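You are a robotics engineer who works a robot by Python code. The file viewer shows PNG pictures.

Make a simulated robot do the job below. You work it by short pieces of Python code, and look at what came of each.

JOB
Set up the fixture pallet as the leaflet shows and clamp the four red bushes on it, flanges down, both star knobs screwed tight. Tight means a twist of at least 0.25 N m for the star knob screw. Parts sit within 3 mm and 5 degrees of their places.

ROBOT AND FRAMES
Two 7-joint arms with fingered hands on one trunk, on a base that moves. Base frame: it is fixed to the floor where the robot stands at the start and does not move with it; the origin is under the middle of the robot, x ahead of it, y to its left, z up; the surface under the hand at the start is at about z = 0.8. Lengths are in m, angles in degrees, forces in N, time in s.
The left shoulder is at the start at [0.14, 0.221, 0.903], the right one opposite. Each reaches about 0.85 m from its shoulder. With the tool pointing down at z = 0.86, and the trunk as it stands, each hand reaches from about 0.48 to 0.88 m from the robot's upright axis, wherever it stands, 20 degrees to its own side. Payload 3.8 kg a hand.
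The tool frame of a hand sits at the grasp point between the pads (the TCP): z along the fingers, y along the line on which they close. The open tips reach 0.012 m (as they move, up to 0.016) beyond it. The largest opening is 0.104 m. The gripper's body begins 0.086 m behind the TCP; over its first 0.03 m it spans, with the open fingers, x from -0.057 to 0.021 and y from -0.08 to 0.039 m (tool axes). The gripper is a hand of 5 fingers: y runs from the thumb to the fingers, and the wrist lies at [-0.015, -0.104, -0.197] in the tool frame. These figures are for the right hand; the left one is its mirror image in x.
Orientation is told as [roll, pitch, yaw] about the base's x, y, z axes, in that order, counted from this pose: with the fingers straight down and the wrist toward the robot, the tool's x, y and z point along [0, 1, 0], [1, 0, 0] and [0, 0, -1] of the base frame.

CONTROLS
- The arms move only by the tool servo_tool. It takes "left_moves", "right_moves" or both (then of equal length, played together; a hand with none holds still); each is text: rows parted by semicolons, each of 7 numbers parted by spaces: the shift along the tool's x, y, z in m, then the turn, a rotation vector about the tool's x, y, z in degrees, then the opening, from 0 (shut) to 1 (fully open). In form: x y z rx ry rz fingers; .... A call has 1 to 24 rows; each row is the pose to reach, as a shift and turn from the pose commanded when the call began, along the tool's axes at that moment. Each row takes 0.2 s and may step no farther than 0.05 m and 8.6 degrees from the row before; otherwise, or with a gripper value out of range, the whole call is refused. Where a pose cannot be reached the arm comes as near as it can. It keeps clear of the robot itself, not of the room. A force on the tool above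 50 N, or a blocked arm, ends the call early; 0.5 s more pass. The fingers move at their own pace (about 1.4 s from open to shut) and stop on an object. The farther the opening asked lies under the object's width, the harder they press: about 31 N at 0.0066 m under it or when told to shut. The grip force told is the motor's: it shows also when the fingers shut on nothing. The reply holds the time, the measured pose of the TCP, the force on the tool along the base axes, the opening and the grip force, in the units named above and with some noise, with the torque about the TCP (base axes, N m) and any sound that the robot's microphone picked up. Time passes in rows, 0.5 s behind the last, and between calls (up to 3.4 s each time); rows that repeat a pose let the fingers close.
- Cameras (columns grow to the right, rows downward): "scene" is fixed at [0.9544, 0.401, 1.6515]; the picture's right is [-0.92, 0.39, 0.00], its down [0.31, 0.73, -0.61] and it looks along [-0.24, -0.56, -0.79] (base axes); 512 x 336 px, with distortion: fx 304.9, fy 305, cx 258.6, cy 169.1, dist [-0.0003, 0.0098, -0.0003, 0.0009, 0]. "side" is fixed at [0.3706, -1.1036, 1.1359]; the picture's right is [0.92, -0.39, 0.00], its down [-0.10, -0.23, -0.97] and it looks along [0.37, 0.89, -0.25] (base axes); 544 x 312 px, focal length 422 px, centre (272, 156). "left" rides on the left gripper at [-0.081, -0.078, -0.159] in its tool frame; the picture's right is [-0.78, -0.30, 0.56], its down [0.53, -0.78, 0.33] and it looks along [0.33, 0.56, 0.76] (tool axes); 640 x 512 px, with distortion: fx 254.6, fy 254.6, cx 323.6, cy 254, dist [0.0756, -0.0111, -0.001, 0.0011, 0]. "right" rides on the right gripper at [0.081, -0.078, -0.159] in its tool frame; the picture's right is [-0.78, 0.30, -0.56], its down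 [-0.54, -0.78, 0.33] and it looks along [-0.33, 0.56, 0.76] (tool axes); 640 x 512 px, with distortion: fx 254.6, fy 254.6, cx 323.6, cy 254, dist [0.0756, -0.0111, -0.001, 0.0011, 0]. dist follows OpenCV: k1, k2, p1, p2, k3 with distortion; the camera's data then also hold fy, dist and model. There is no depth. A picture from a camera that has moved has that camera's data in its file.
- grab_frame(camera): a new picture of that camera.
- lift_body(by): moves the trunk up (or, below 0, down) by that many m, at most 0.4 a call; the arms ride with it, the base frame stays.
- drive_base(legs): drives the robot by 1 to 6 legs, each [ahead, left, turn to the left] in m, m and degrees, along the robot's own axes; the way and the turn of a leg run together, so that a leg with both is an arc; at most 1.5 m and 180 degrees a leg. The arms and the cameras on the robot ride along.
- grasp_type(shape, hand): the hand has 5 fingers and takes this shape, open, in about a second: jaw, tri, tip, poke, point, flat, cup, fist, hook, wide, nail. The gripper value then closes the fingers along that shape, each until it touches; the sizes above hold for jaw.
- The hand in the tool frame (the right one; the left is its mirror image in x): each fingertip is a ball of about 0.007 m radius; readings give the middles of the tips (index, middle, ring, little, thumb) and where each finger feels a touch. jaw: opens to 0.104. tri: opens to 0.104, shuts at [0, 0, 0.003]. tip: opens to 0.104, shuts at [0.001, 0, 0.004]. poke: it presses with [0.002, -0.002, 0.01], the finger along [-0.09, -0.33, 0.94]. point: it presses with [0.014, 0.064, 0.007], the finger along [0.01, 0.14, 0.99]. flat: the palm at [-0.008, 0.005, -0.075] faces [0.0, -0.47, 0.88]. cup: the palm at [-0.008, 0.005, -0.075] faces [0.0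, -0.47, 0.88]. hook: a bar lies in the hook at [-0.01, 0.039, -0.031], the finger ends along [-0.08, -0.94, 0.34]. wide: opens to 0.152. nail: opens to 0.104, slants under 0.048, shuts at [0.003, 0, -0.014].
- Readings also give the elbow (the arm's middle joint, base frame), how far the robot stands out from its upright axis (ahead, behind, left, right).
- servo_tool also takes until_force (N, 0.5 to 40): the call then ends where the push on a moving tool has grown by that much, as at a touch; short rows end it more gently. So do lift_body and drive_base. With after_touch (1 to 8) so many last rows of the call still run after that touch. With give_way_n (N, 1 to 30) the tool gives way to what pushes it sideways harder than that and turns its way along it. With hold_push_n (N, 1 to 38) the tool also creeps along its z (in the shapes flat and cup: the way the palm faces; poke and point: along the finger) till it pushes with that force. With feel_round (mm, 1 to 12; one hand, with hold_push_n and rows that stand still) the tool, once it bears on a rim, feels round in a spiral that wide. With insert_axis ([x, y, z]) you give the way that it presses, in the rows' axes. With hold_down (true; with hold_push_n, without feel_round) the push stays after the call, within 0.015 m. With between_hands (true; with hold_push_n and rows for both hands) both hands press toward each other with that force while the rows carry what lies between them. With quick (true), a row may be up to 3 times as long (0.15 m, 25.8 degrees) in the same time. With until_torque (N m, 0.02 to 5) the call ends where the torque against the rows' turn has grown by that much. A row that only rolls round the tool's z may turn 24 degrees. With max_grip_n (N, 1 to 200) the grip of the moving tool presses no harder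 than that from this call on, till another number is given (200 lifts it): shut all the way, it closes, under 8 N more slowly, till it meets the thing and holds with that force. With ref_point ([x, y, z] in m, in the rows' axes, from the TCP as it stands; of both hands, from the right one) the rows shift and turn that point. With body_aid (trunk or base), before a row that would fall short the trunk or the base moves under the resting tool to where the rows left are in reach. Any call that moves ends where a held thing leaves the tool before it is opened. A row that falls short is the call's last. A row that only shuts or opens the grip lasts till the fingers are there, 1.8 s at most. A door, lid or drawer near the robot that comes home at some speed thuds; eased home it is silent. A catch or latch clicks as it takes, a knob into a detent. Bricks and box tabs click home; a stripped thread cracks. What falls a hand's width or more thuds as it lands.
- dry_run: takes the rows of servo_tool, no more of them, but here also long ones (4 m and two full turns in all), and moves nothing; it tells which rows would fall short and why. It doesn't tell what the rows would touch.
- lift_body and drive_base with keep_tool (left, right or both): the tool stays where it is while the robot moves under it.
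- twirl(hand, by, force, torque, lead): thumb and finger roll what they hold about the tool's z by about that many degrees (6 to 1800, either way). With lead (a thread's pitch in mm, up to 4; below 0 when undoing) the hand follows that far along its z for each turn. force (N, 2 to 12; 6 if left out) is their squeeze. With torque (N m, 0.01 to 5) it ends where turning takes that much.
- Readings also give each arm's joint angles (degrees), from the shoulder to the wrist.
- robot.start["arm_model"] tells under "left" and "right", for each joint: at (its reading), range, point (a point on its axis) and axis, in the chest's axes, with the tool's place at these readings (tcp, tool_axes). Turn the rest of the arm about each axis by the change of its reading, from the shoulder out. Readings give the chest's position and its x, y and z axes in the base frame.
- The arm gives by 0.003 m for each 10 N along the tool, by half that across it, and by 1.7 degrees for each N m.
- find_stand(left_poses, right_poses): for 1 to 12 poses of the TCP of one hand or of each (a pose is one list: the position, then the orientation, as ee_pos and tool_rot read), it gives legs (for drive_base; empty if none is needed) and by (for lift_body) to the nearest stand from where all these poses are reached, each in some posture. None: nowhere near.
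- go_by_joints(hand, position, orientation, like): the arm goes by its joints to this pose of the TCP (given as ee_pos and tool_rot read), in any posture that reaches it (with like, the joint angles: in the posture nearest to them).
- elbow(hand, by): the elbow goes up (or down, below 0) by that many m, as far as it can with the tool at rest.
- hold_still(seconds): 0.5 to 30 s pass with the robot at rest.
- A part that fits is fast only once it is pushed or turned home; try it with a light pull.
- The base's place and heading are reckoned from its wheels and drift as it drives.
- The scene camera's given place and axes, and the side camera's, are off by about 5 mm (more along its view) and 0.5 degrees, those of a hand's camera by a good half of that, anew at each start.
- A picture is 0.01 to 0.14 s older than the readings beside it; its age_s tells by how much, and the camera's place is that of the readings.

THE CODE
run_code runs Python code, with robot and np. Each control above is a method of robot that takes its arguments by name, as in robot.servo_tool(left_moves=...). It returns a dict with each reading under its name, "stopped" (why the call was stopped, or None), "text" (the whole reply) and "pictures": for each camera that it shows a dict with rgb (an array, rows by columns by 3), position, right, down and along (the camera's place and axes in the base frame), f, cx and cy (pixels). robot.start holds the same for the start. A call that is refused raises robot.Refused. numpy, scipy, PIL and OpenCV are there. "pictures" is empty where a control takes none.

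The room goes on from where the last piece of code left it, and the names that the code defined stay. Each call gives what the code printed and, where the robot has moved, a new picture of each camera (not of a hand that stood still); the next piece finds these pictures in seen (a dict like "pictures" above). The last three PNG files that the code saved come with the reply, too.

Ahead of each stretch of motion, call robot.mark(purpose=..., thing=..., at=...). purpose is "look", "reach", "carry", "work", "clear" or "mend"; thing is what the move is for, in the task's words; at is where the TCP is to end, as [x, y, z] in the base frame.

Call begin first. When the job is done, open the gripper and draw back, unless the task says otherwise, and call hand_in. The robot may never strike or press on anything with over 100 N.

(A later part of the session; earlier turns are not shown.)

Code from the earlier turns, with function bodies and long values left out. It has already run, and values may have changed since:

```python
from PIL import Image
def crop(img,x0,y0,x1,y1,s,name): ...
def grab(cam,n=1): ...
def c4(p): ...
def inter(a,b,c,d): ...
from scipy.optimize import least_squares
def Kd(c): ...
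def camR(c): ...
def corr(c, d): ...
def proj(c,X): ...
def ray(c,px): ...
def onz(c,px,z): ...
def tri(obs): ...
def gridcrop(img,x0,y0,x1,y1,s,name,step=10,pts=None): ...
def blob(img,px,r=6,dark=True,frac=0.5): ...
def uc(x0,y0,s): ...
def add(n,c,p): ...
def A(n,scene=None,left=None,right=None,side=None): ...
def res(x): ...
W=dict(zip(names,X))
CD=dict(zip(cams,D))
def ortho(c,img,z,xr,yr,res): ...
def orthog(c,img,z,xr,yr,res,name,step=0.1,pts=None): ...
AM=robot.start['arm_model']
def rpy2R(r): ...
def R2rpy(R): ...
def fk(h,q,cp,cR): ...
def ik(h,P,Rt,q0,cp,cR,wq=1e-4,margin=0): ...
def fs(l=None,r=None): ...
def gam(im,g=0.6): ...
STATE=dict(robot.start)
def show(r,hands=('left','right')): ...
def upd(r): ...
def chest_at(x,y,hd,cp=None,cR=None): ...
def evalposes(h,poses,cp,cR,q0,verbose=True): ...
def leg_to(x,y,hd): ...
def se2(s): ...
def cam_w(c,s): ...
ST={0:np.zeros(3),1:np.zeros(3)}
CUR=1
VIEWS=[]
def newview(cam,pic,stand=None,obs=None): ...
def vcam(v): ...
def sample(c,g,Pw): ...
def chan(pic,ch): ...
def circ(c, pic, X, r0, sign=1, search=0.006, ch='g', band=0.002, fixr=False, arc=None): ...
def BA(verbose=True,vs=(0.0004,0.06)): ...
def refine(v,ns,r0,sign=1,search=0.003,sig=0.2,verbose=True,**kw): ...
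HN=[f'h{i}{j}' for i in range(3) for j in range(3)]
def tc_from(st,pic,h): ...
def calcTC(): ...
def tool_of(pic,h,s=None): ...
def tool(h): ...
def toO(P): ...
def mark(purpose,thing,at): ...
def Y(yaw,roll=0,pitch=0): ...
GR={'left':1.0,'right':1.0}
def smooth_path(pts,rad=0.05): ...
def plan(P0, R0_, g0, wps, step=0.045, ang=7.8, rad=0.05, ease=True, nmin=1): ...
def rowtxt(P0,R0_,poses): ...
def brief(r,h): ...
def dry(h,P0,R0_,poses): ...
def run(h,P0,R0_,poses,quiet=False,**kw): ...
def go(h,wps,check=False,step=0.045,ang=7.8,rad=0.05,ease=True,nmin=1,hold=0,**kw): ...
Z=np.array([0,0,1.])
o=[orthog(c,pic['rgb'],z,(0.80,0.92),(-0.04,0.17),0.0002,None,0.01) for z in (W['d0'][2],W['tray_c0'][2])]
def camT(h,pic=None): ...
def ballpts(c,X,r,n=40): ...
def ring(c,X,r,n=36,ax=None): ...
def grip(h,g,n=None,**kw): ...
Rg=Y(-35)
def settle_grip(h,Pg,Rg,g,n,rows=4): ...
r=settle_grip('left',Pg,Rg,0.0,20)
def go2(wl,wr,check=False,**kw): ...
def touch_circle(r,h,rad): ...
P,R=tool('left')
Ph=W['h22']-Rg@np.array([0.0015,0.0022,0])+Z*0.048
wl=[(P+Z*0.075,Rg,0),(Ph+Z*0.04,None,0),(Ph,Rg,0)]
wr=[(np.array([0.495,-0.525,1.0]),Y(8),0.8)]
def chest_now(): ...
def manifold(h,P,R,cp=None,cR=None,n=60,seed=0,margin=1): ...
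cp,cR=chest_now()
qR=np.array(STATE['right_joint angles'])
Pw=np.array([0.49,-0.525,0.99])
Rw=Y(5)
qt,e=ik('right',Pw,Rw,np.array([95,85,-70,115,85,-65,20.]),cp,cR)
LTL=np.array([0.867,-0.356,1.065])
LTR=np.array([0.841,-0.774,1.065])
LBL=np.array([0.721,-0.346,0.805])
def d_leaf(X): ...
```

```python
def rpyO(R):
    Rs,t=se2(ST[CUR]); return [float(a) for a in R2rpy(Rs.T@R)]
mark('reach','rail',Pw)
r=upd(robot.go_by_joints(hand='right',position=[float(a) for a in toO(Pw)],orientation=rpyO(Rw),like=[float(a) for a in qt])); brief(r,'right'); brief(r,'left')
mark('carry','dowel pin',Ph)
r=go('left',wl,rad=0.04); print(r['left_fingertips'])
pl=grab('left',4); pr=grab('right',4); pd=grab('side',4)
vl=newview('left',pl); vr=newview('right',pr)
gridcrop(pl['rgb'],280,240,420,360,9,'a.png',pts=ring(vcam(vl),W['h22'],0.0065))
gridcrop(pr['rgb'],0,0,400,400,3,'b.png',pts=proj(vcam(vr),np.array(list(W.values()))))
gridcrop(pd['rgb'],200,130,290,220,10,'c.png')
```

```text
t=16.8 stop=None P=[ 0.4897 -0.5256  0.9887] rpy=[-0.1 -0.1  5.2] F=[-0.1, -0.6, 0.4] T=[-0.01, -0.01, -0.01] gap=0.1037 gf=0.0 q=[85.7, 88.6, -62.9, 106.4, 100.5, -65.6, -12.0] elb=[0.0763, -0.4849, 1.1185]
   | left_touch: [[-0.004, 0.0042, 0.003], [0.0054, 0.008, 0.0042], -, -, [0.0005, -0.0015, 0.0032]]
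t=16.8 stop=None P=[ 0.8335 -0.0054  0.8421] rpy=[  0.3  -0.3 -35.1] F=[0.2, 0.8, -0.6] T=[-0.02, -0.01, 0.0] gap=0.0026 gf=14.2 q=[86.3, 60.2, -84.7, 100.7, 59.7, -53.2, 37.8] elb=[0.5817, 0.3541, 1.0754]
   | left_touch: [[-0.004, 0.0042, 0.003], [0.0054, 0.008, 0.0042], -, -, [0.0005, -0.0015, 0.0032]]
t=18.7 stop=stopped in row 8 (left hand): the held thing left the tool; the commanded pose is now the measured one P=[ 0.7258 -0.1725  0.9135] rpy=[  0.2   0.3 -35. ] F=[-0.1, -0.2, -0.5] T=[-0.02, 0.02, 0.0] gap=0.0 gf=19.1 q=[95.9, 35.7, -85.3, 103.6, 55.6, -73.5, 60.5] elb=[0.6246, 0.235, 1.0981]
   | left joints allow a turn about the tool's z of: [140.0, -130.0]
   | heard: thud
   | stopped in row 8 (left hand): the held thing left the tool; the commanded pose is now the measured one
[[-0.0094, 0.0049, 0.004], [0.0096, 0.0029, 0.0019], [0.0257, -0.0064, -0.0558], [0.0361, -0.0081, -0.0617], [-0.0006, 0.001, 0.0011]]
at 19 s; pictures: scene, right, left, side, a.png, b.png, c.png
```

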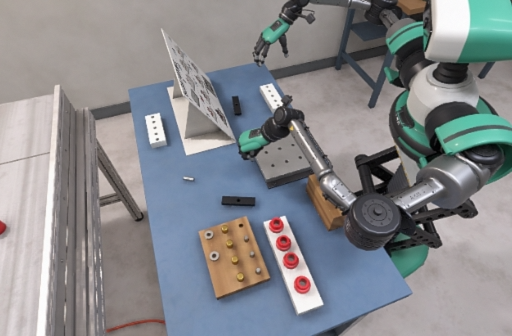

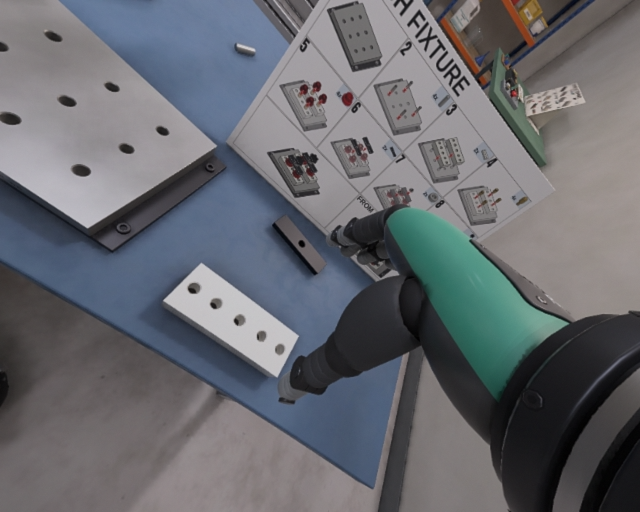

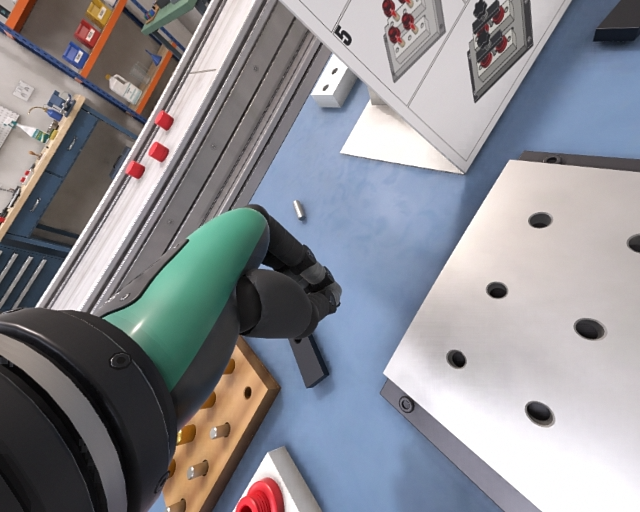

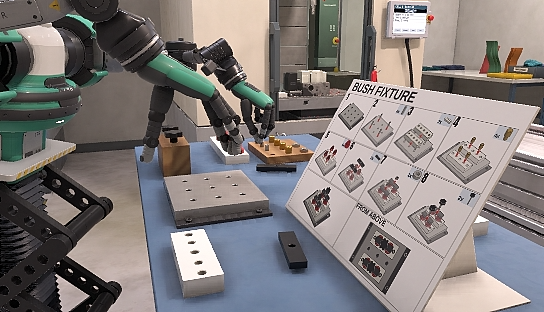

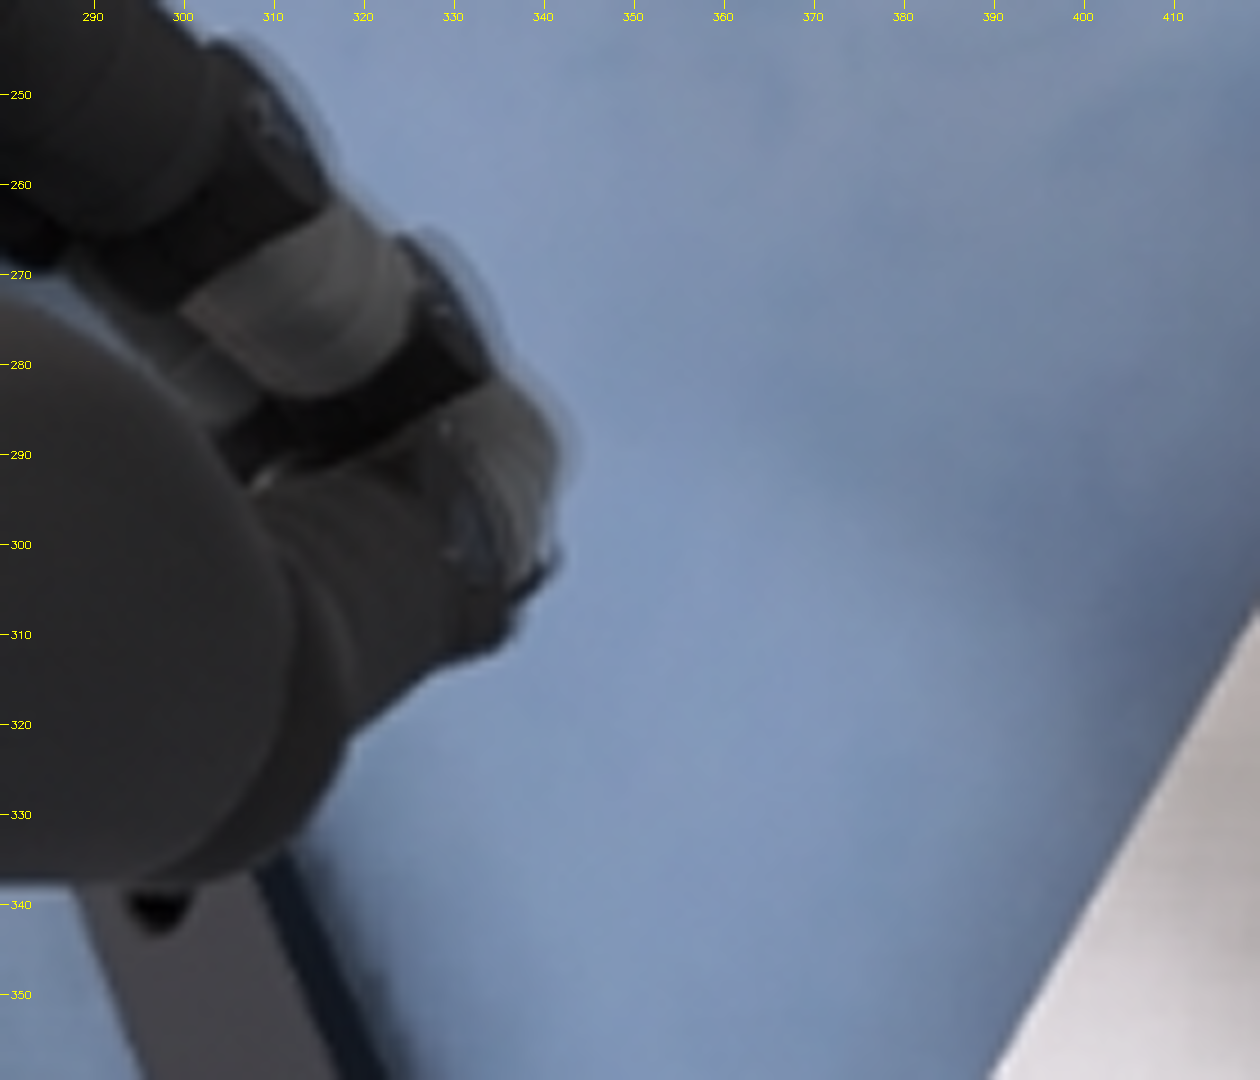

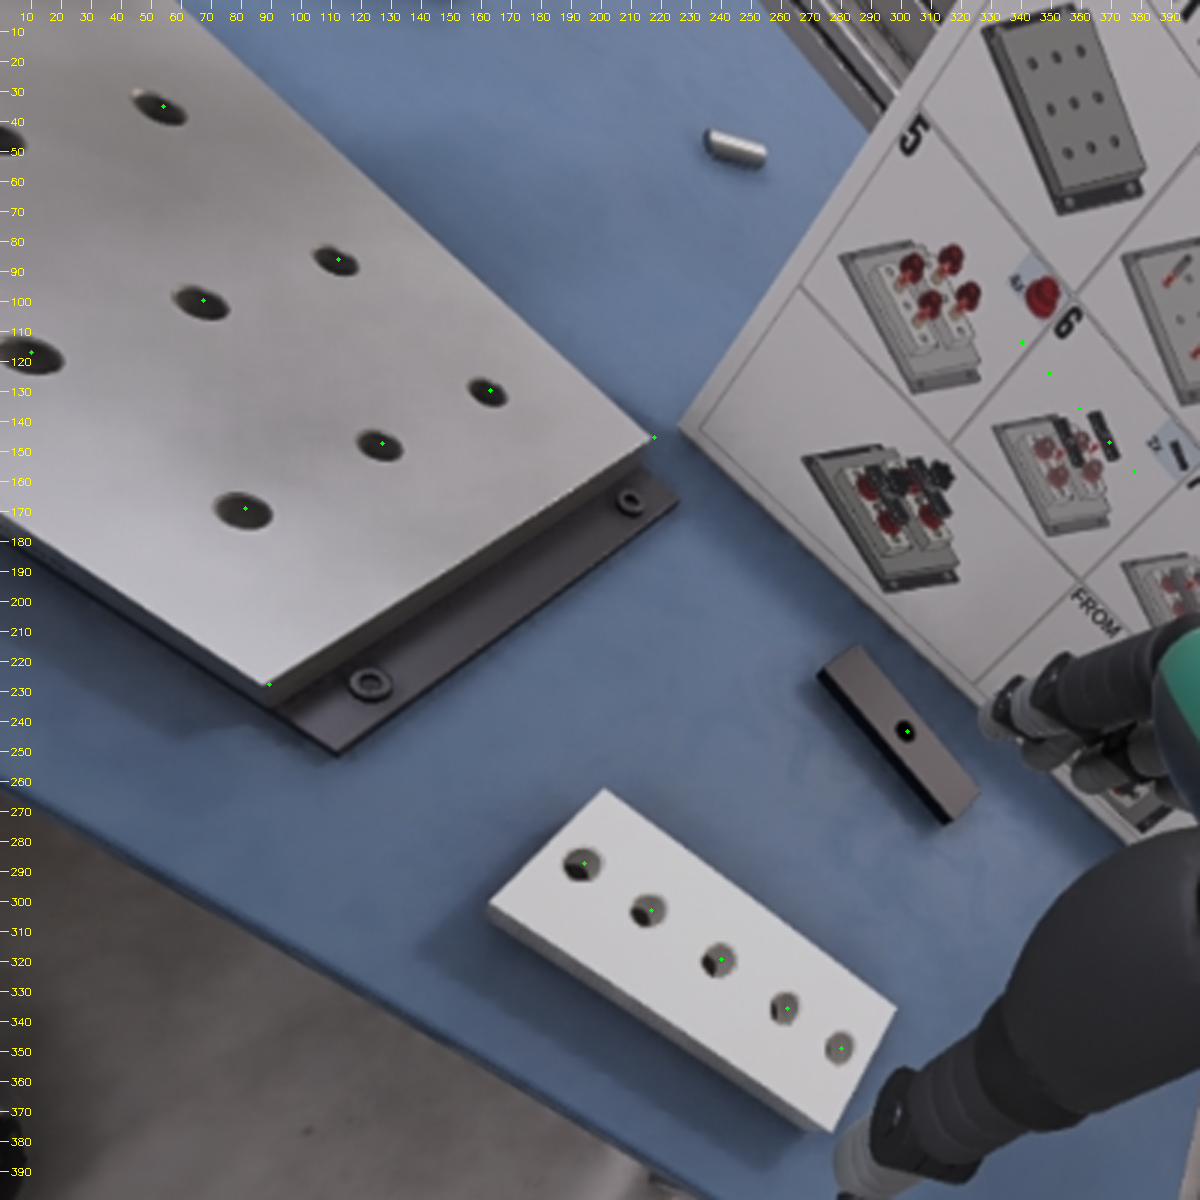

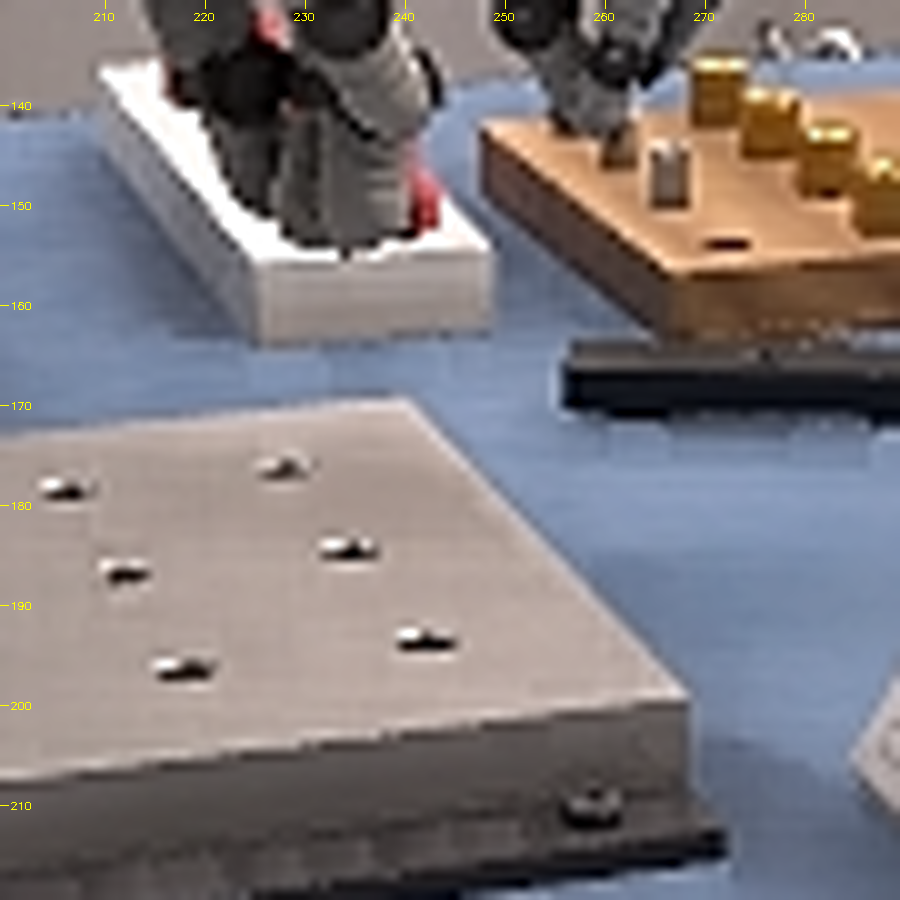

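```python
VIEWS.remove(vl); VIEWS.remove(vr)
pl=grab('left',4); pr=grab('right',4); psn=grab('scene',4)
print(pl['position'],pr['position'])
vl=newview('left',pl); vr=newview('right',pr)
refine(vl,HN,0.0065); refine(vr,HN+[f'rA{i}' for i in range(5)]+['barB'],0.0065)
BA()
o=[orthog(vcam(v_),p_['rgb'],0.8075,(0.88,0.98),(-0.27,-0.17),0.00025,None,0.02) for v_,p_ in ((vl,pl),(vr,pr),(VIEWS[0],psn))]
Image.fromarray(np.hstack(o)).save('a.png')
gridcrop(pl['rgb'],280,40,480,240,6,'b.png',pts=proj(vcam(vl),np.array(list(W.values()))))
```

```text
Traceback (most recent call last):
  File "code28", line 2, in <module>
    VIEWS.remove(vl); VIEWS.remove(vr)
    ~~~~~~~~~~~~^^^^
ValueError: The truth value of an array with more than one element is ambiguous. Use a.any() or a.all()
at 19 s; pictures: none, as the robot has not moved
```

```python
def dropview(*vs): VIEWS[:]=[x for x in VIEWS if not any(x is y for y in vs)]
dropview(vl,vr)
pl=grab('left',4); pr=grab('right',4); psn=grab('scene',4)
print(pl['position'],pr['position'])
vl=newview('left',pl); vr=newview('right',pr)
refine(vl,HN,0.0065); refine(vr,HN+[f'rA{i}' for i in range(5)]+['barB'],0.0065)
BA()
o=[orthog(vcam(v_),p_['rgb'],0.8075,(0.88,0.98),(-0.27,-0.17),0.00025,None,0.02) for v_,p_ in ((vl,pl),(vr,pr),(VIEWS[0],psn))]
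Image.fromarray(np.hstack(o)).save('a.png')
gridcrop(pl['rgb'],280,40,480,240,6,'b.png',pts=proj(vcam(vl),np.array(list(W.values()))))
```

```text
[ 0.6179 -0.1867  1.0734] [ 0.4096 -0.4477  1.1477]
left h10 [-0.5   0.04] r 7.05 med 0.07 ok 1.00 True
left h11 [ 0.18 -0.25] r 6.55 med 0.10 ok 1.00 True
left h20 [0.03 0.15] r 6.76 med 0.09 ok 1.00 True
left h21 [-0.03 -0.1 ] r 6.67 med 0.06 ok 1.00 True
left h22 [-0.18 -0.33] r 6.80 med 0.10 ok 1.00 True
right h02 [-1.14 -0.37] r 6.80 med 0.10 ok 1.00 True
right h11 [-1.66 -1.05] r 6.25 med 0.14 ok 1.00 True
right h12 [-1.39 -0.52] r 6.41 med 0.10 ok 1.00 True
right h20 [-2.12 -0.97] r 6.04 med 0.13 ok 1.00 True
right h21 [-2.   -0.66] r 6.12 med 0.14 ok 1.00 True
right h22 [-1.7  -0.48] r 6.41 med 0.05 ok 1.00 True
right rA0 [-0.85  0.07] r 6.31 med 0.07 ok 1.00 True
right rA1 [-0.74  0.7 ] r 6.30 med 0.06 ok 1.00 True
right rA2 [-0.79  0.4 ] r 6.48 med 0.11 ok 1.00 True
right rA3 [-0.48  1.26] r 6.19 med 0.14 ok 1.00 True
right rA4 [-0.47  1.09] r 6.39 med 0.05 ok 1.00 True
right barB [-0.68  0.94] r 5.97 med 0.11 ok 1.00 True
scene [-0.   1.6 -4.7] [0.05 0.52 0.53] sd [2.2 2.2 2.2] [0.11 0.12 0.12]
side [2.8 1.2 3.3] [-0.19 -0.04 -0.  ] sd [2.  1.9 2.3] [0.07 0.11 0.11]
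left [-0.3  0.5 -1.6] [-0.44 -0.22  0.19] sd [1.2 1.2 1.3] [0.09 0.1  0.09]
right [0.8 0.6 2.3] [-0.16 -0.02  0.23] sd [1.2 1.1 1.3] [0.09 0.1  0.09]
stand 1 [0.4445 1.4297] -0.7666006477960496
side 45 rms 0.38 worst k0 1.37 d [0. 0. 0.] [0. 0. 0.]
left 35 rms 0.32 worst kb_c1 0.83 d [-0.1   0.18  0.37] [-0.031 -0.041  0.028]
right 41 rms 0.27 worst barA_c0 0.66 d [0.07 0.4  0.26] [-0.069  0.03  -0.054]
left 13 rms 0.29 worst pal_c0 0.58 d [-0.28  0.06 -0.7 ] [-0.033  0.003 -0.013]
right 12 rms 0.31 worst pal_c2 0.81 d [-0.36 -0.2   0.12] [ 0.031 -0.043  0.018]
left 7 rms 0.16 worst tray_c0b 0.25 d [ 0.21 -0.28 -0.02] [ 0.021  0.02  -0.008]
left 5 rms 0.14 worst h10 0.19 d [0.16 0.06 0.29] [0.01  0.001 0.007]
right 12 rms 0.08 worst h11 0.17 d [ 0.32 -0.18 -0.3 ] [0.025 0.012 0.054]
at 19 s; pictures: a.png, b.png
```

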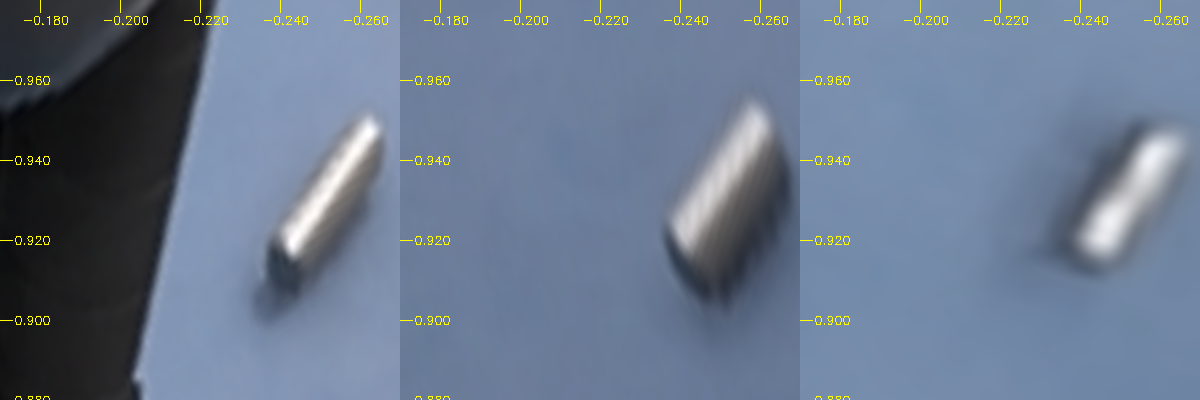

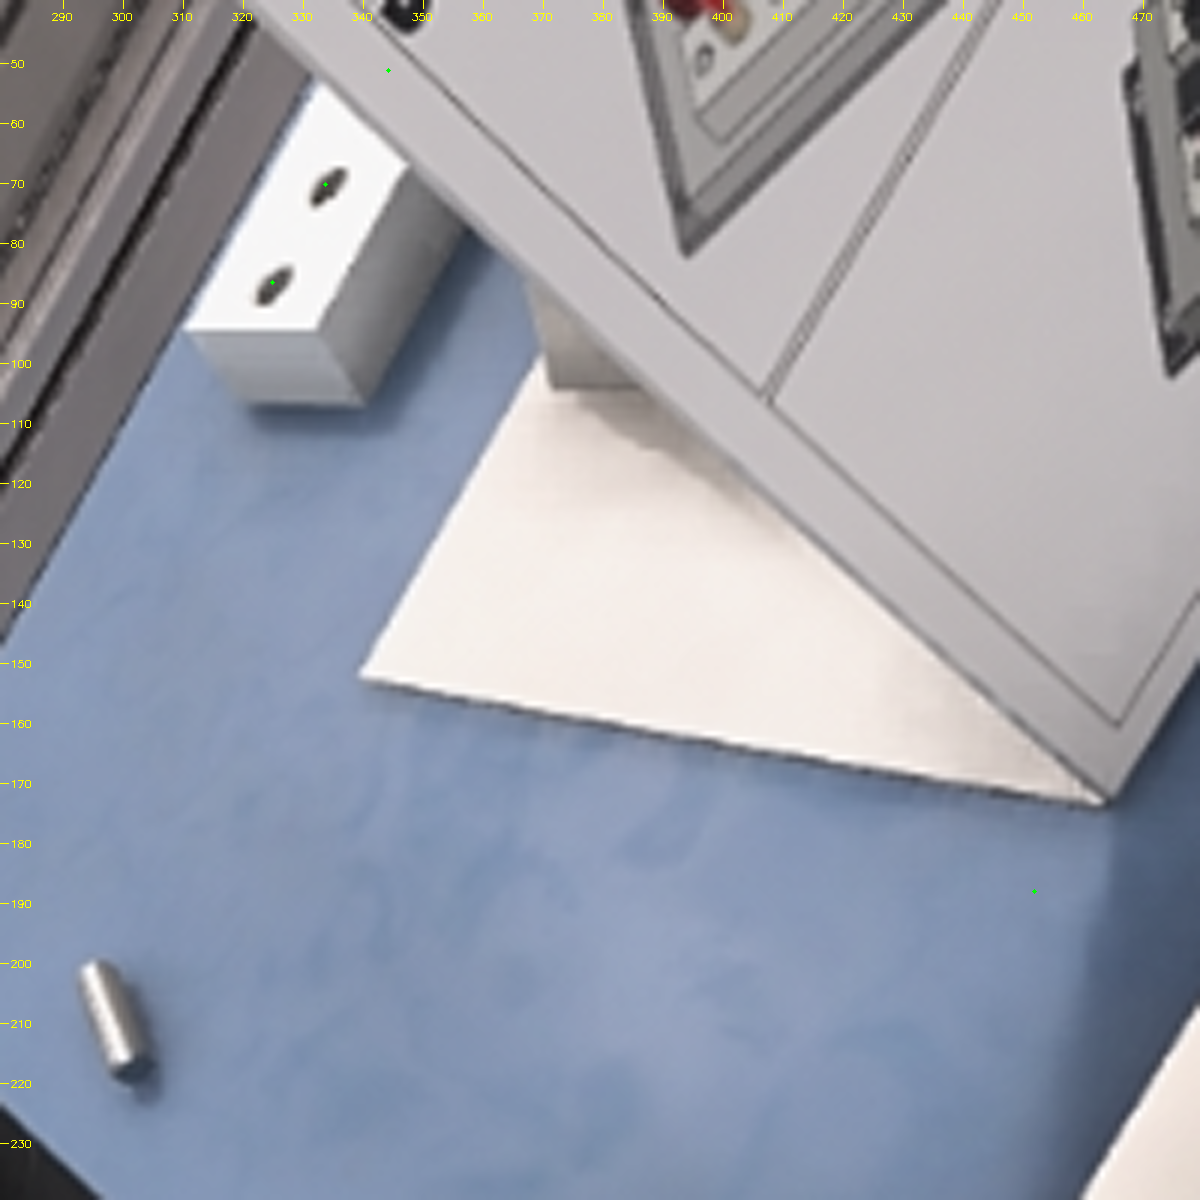

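```python
mark('reach','dowel pin',W['d1'])
r=upd(robot.grasp_type(shape='tip',hand='left')); GR['left']=1.0; print(r['left_fingertips'])
r=go('left',[(W['d1']+Z*0.075,Rg,0.27),(W['d1']+Z*0.02,None,None)],rad=0.04); print(r['left_fingertips'])
pic=grab('left',3); v=newview('left',pic); c=vcam(v); ct=camT('left'); tips=np.array(r['left_fingertips'])
gridcrop(pic['rgb'],280,230,390,350,10,'a.png',pts=np.vstack([ring(c,W['d1'],0.006)]+[ballpts(ct,tips[i],0.007) for i in (0,4)]))
```

```text
[[-0.001, 0.0544, 0.0045], [0.0084, -0.0057, -0.0451], [0.0257, -0.0064, -0.0558], [0.0362, -0.0089, -0.0629], [0.001, -0.057, 0.0016]]
t=22.7 stop=None P=[0.836  0.0454 0.8625] rpy=[  0.2   0.3 -35.2] F=[-0.4, 0.0, -0.8] T=[-0.03, 0.0, -0.01] gap=0.0257 gf=0.1 q=[87.3, 68.2, -83.2, 103.5, 66.2, -53.2, 30.5] elb=[0.5605, 0.389, 1.0876]
   | left joints allow a turn about the tool's z of: [130.0, -170.0]
[[0.0, 0.021, 0.0045], [0.0088, -0.0038, -0.0482], [0.0253, -0.0068, -0.0551], [0.0368, -0.0084, -0.0619], [0.0004, -0.023, 0.0028]]
at 23 s; pictures: scene, left, side, a.png
```

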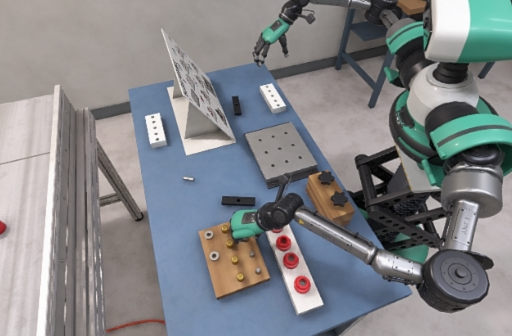

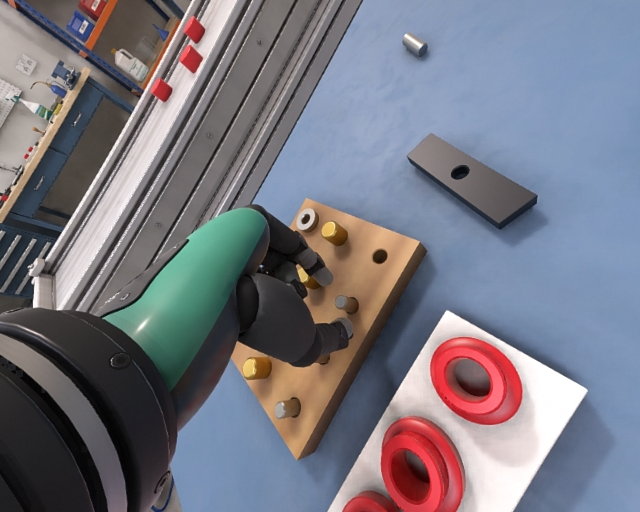

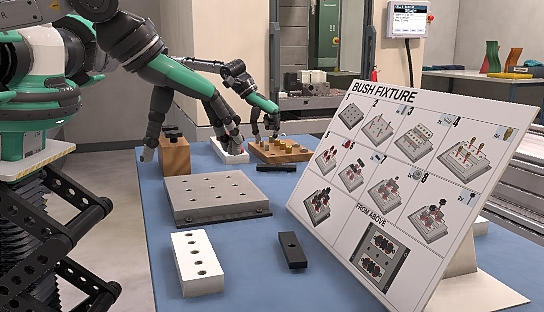

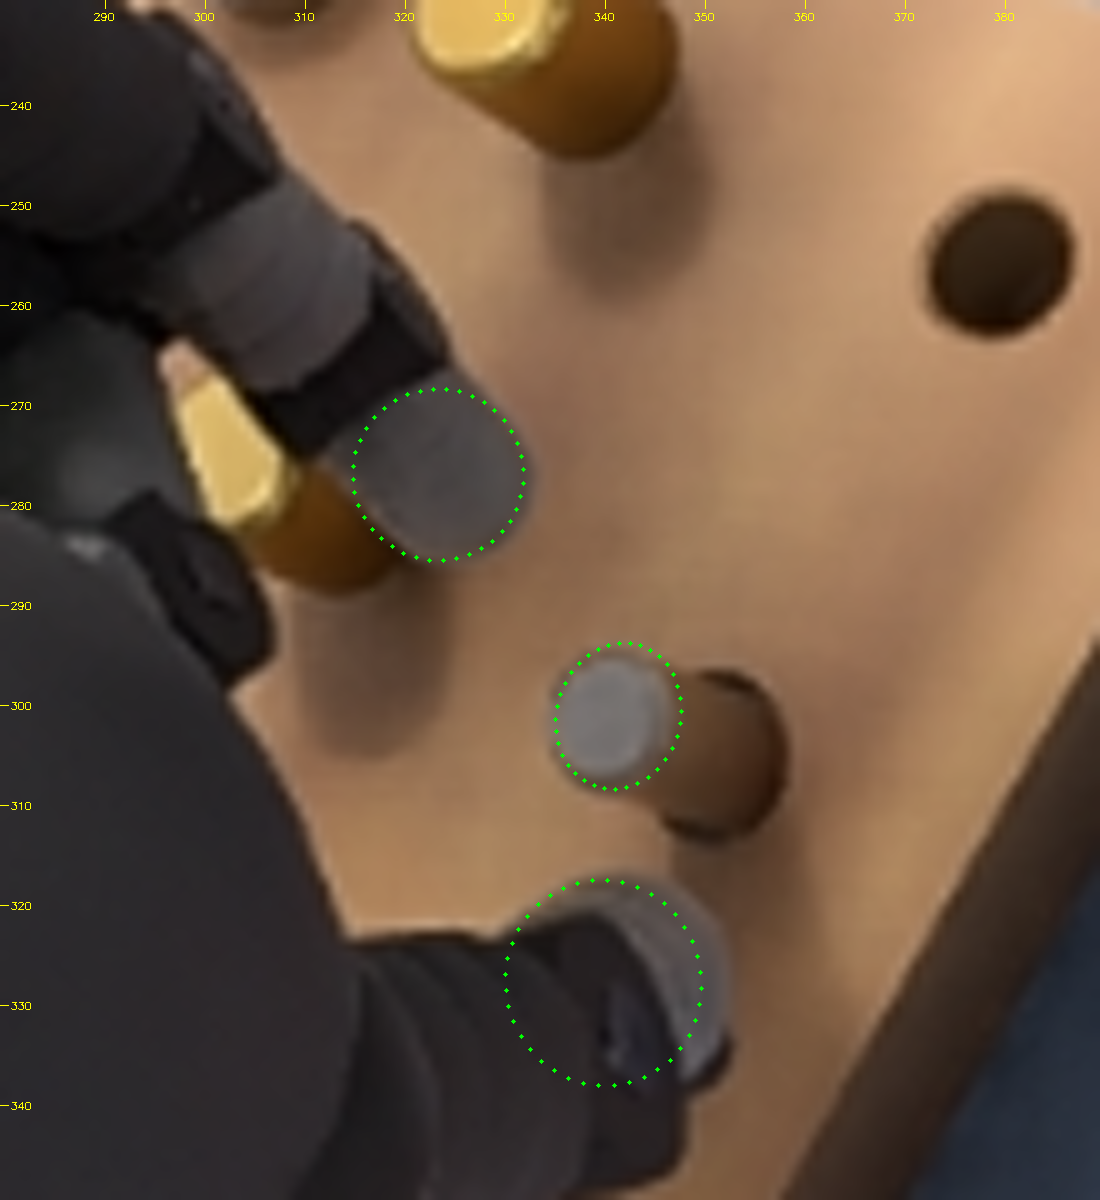

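```python
refine(v,['barA'],0.0066,search=0.003)
v['obs']['w0']=proj(c,circ(c,pic,W['w0'],0.0115,sign=-1,ch=(0,0,1),search=0.003)[0])[0]
for n,r0 in (('d1',0.0048),('d3',0.005)):
    o=circ(c,pic,W[n],r0,sign=-1,ch=(0,0,1),search=0.003,band=0.0012); print(n,(o[0]-W[n])*1000,o[1:]); v['obs'][n]=proj(c,o[0])[0]
for n in ('p0','p3'):
    o=circ(c,pic,W[n],0.008,sign=-1,ch=(0,0.5,0.5),search=0.003,band=0.0015); print(n,(o[0]-W[n])*1000,o[1:]); v['obs'][n]=proj(c,o[0])[0]; v['sig'][n]=0.5
BA(False); print(CD['left'],v['d'],W['d1'])
def loc(pic,h,px,z):
    c=cam_w(corr(pic,CD[h]),ST[CUR]); return onz(c,px,z)[0]
D1=loc(pic,'left',v['obs']['d1'],W['d1'][2]); print(D1)
Pg=D1-Rg@np.array([-0.0003,-0.0005,0])+Z*(-0.007+0.0036)
r=go('left',[(Pg,Rg,0.24)],step=0.012)
print('err tool',(Rg.T@(tool('left')[0]-Pg))*1000)
```

```text
left barA [0.39 0.59] r 6.66 med 0.05 ok 1.00 True
d1 [0.9622 0.6838 0.    ] (np.float64(0.004708121823875393), np.float64(0.042436697750692094), np.float64(0.875))
d3 [1.3549 1.3771 0.    ] (np.float64(0.004821104761391545), np.float64(0.078123517799631), np.float64(0.7916666666666666))
p0 [1.8904 0.2593 0.    ] (np.float64(0.007834956665447904), np.float64(0.09016529874670028), np.float64(0.9791666666666666))
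p3 [2.0808 1.9831 0.    ] (np.float64(0.007675599978736669), np.float64(0.13849445709967043), np.float64(0.875))
[-0.0002  0.0005 -0.0015 -0.0072 -0.0043  0.0032] [ 0.0004 -0.0001  0.0002  0.0002  0.0008 -0.0005] [0.838  0.0443 0.8422]
[0.8385 0.0448 0.8422]
t=24.0 stop=None P=[0.84   0.0437 0.8387] rpy=[ -0.3  -0.1 -34.6] F=[0.6, -0.1, -0.4] T=[-0.04, 0.03, 0.0] gap=0.025 gf=0.1 q=[84.6, 67.3, -83.8, 101.8, 63.9, -49.9, 31.9] elb=[0.5619, 0.387, 1.0794]
   | left joints allow a turn about the tool's z of: [120.0, -170.0]
err tool [-0.3725  1.3506  0.0776]
at 24 s; pictures: scene, left, side
```

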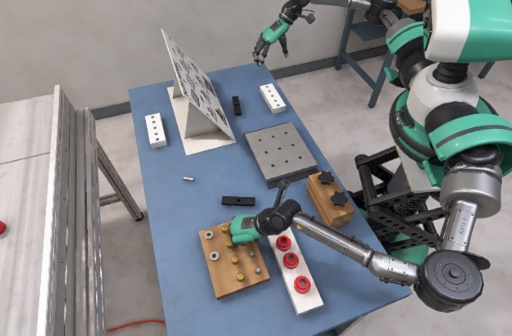

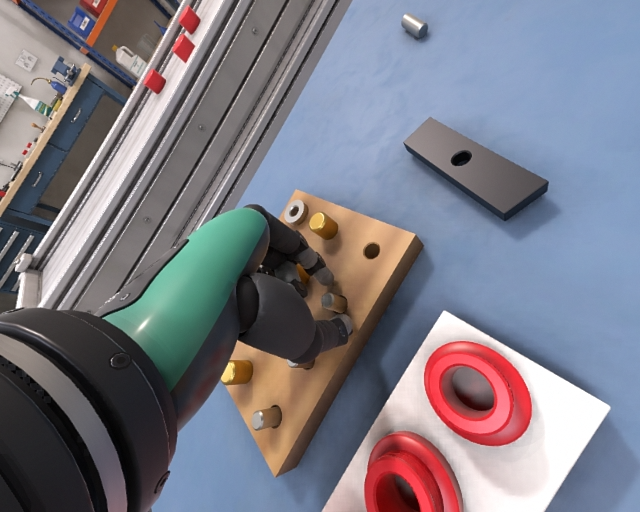

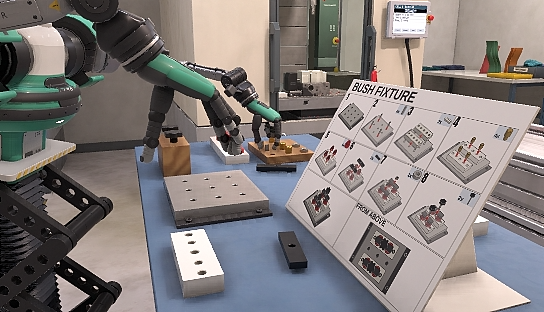

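```python
pic=grab('left',3); c=cam_w(corr(pic,CD['left']),ST[CUR]); P,R=tool('left')
o=circ(c,pic,D1,0.0048,sign=-1,ch=(0,0,1),search=0.003,band=0.0012); print('dowel top in tool',R.T@(o[0]-P)*1000,o[1:])
gridcrop(pic['rgb'],290,250,380,340,7,'a.png')
r=grip('left',0.0,6)
pic=grab('left',3)
gridcrop(pic['rgb'],290,250,380,340,7,'b.png')
```

```text
dowel top in tool [-1.3532 -2.0833 -3.4757] (np.float64(0.005127022396817096), np.float64(0.08105482915130115), np.float64(0.8125))
t=25.5 stop=None P=[0.84   0.0438 0.8386] rpy=[ -0.3  -0.1 -34.6] F=[-0.8, 0.2, -0.6] T=[-0.02, 0.01, -0.01] gap=0.008 gf=6.7 q=[84.6, 67.4, -83.8, 101.9, 63.8, -49.9, 31.9] elb=[0.5619, 0.387, 1.0794]
   | left_mean force: [-0.09, 0.02, 0.08]
   | left_touch: [[-0.0017, 0.0047, 0.0042], -, -, -, [-0.0009, -0.007, 0.0029]]
   | right_mean force: [-0.2, 0.26, 0.01]
   | left joints allow a turn about the tool's z of: [120.0, -170.0]
   tips [[-0.0012, 0.0095, 0.0033], [0.008, -0.0039, -0.0516], [0.0257, -0.0074, -0.0603], [0.0356, -0.0079, -0.0653], [0.0003, -0.013, 0.0033]]
at 25 s; pictures: scene, left, side, a.png, b.png
```

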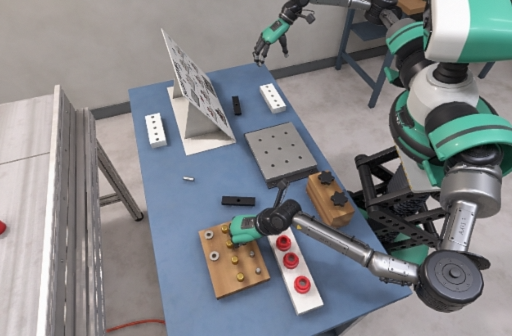

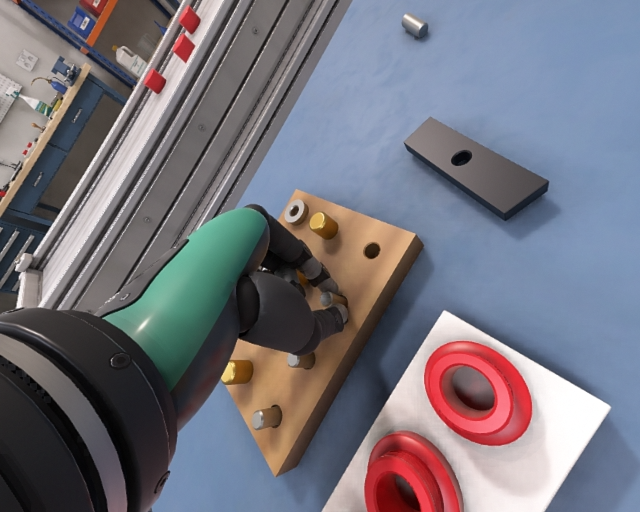

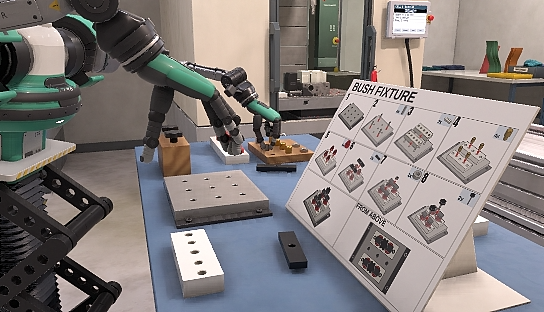

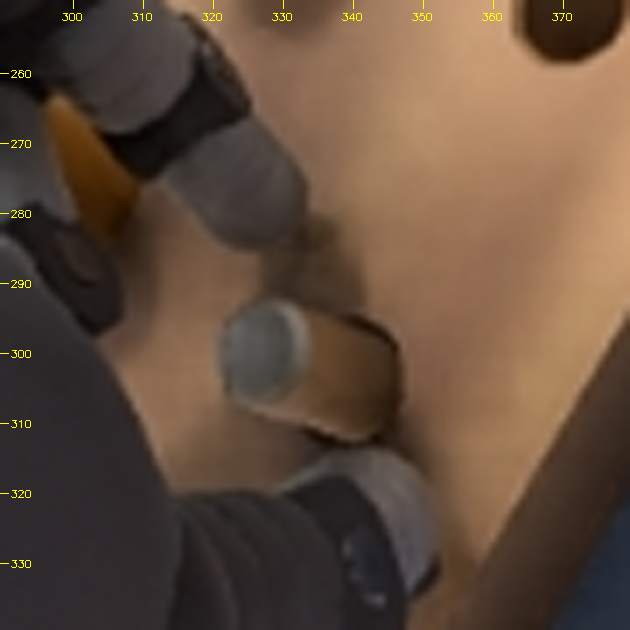

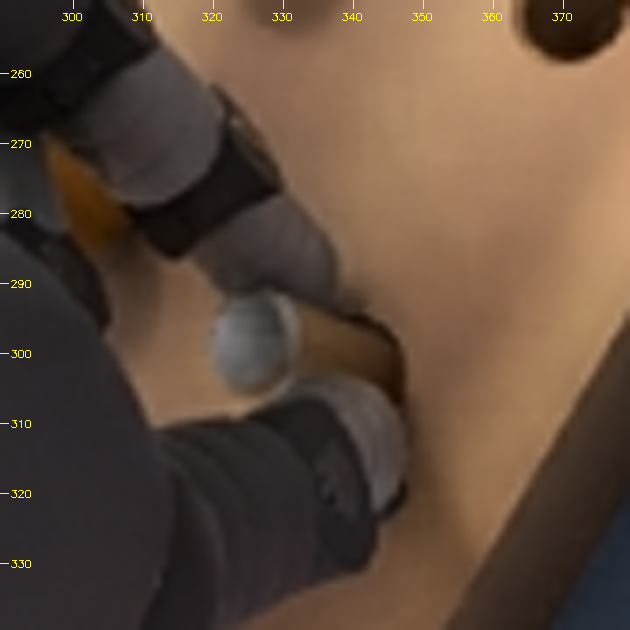

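```python
P,R=tool('left')
mark('carry','dowel pin',P+Z*0.013)
r=go('left',[(P+Z*0.013,R,0)],step=0.008,hold=1); print(r['left_fingertips'])
pic=grab('left',3)
gridcrop(pic['rgb'],290,250,380,340,7,'b.png')
```

```text
t=27.0 stop=None P=[0.8391 0.0436 0.85  ] rpy=[ -0.2  -0.2 -34.6] F=[-0.3, 0.0, -0.2] T=[0.01, -0.01, 0.03] gap=0.0079 gf=6.0 q=[86.6, 67.7, -84.7, 102.3, 65.0, -50.7, 31.6] elb=[0.5598, 0.3843, 1.0852]
   | left_touch: [[-0.0014, 0.005, 0.0038], -, -, -, [-0.0001, -0.0069, 0.0027]]
   | left joints allow a turn about the tool's z of: [130.0, -170.0]
[[-0.0012, 0.0095, 0.0033], [0.0092, -0.0016, -0.0589], [0.0247, -0.0054, -0.0654], [0.0372, -0.0054, -0.0709], [0.0003, -0.013, 0.0033]]
at 27 s; pictures: scene, left, side, b.png
```

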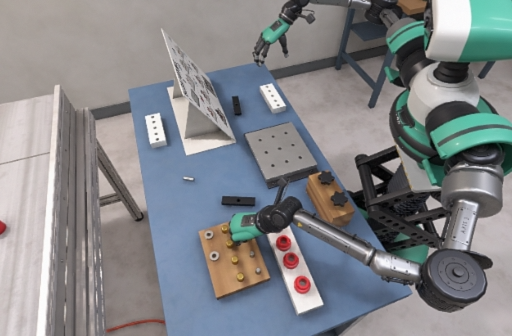

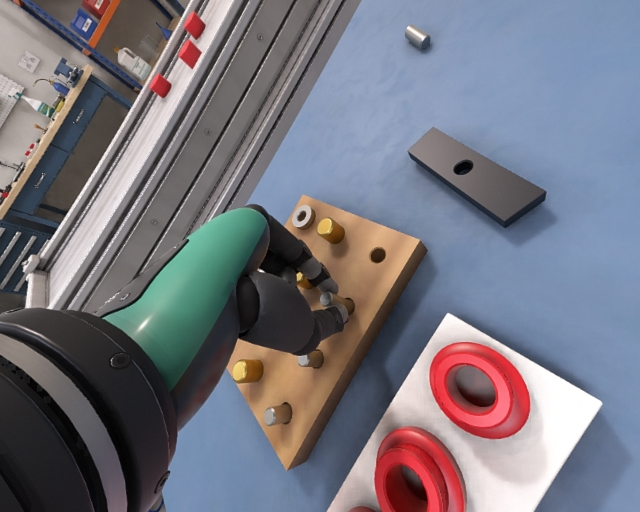

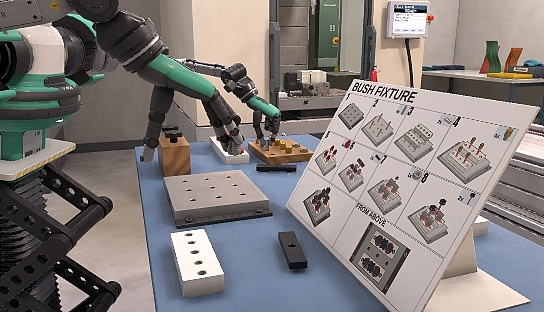

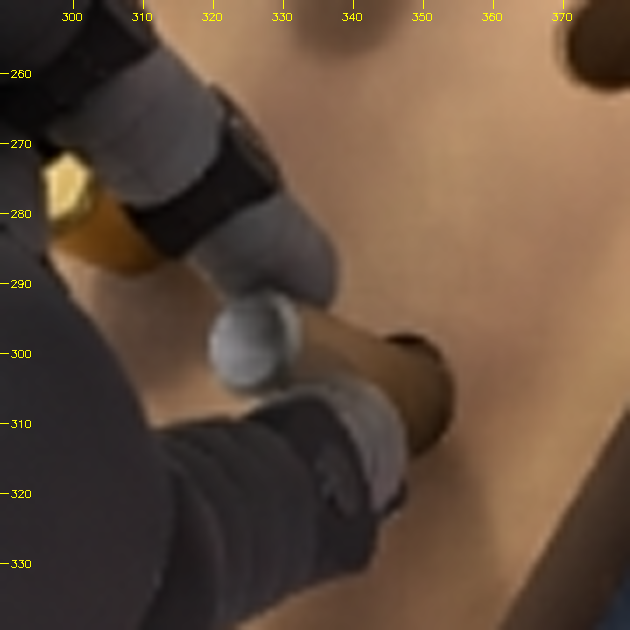

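```python
P,R=tool('left'); Ph=W['h22']-Rg@np.array([-0.001,-0.001,0])+Z*0.042
mark('carry','dowel pin',Ph)
r=go('left',[(P+Z*0.06,Rg,0),(Ph+Z*0.03,None,0),(Ph,Rg,0)],rad=0.035,step=0.035); print(r['left_fingertips'])
pl=grab('left',4); pr=grab('right',4); pd=grab('side',4)
vl=newview('left',pl)
gridcrop(pl['rgb'],300,260,390,340,10,'a.png',pts=ring(vcam(vl),W['h22'],0.0065))
gridcrop(pr['rgb'],120,60,220,160,9,'b.png',pts=ring(vcam(vr),W['h22'],0.0065))
gridcrop(pd['rgb'],210,140,290,220,10,'c.png')
```

```text
t=30.4 stop=None P=[ 0.6424 -0.2998  0.8705] rpy=[ -0.2  -0.1 -35. ] F=[0.0, -0.4, -1.8] T=[0.03, 0.0, 0.01] gap=0.0079 gf=5.8 q=[92.5, 10.0, -89.0, 89.2, 47.3, -76.4, 72.6] elb=[0.6115, 0.1057, 1.0766]
   | left_touch: [[-0.001, 0.0047, 0.0042], -, -, -, [0.0002, -0.0069, 0.0039]]
   | left joints allow a turn about the tool's z of: [120.0, -80.0]
[[-0.0012, 0.0095, 0.0033], [0.0092, -0.0016, -0.0589], [0.0247, -0.0054, -0.0654], [0.0372, -0.0054, -0.0709], [-0.0008, -0.0125, 0.0028]]
at 30 s; pictures: scene, left, side, a.png, b.png, c.png
```

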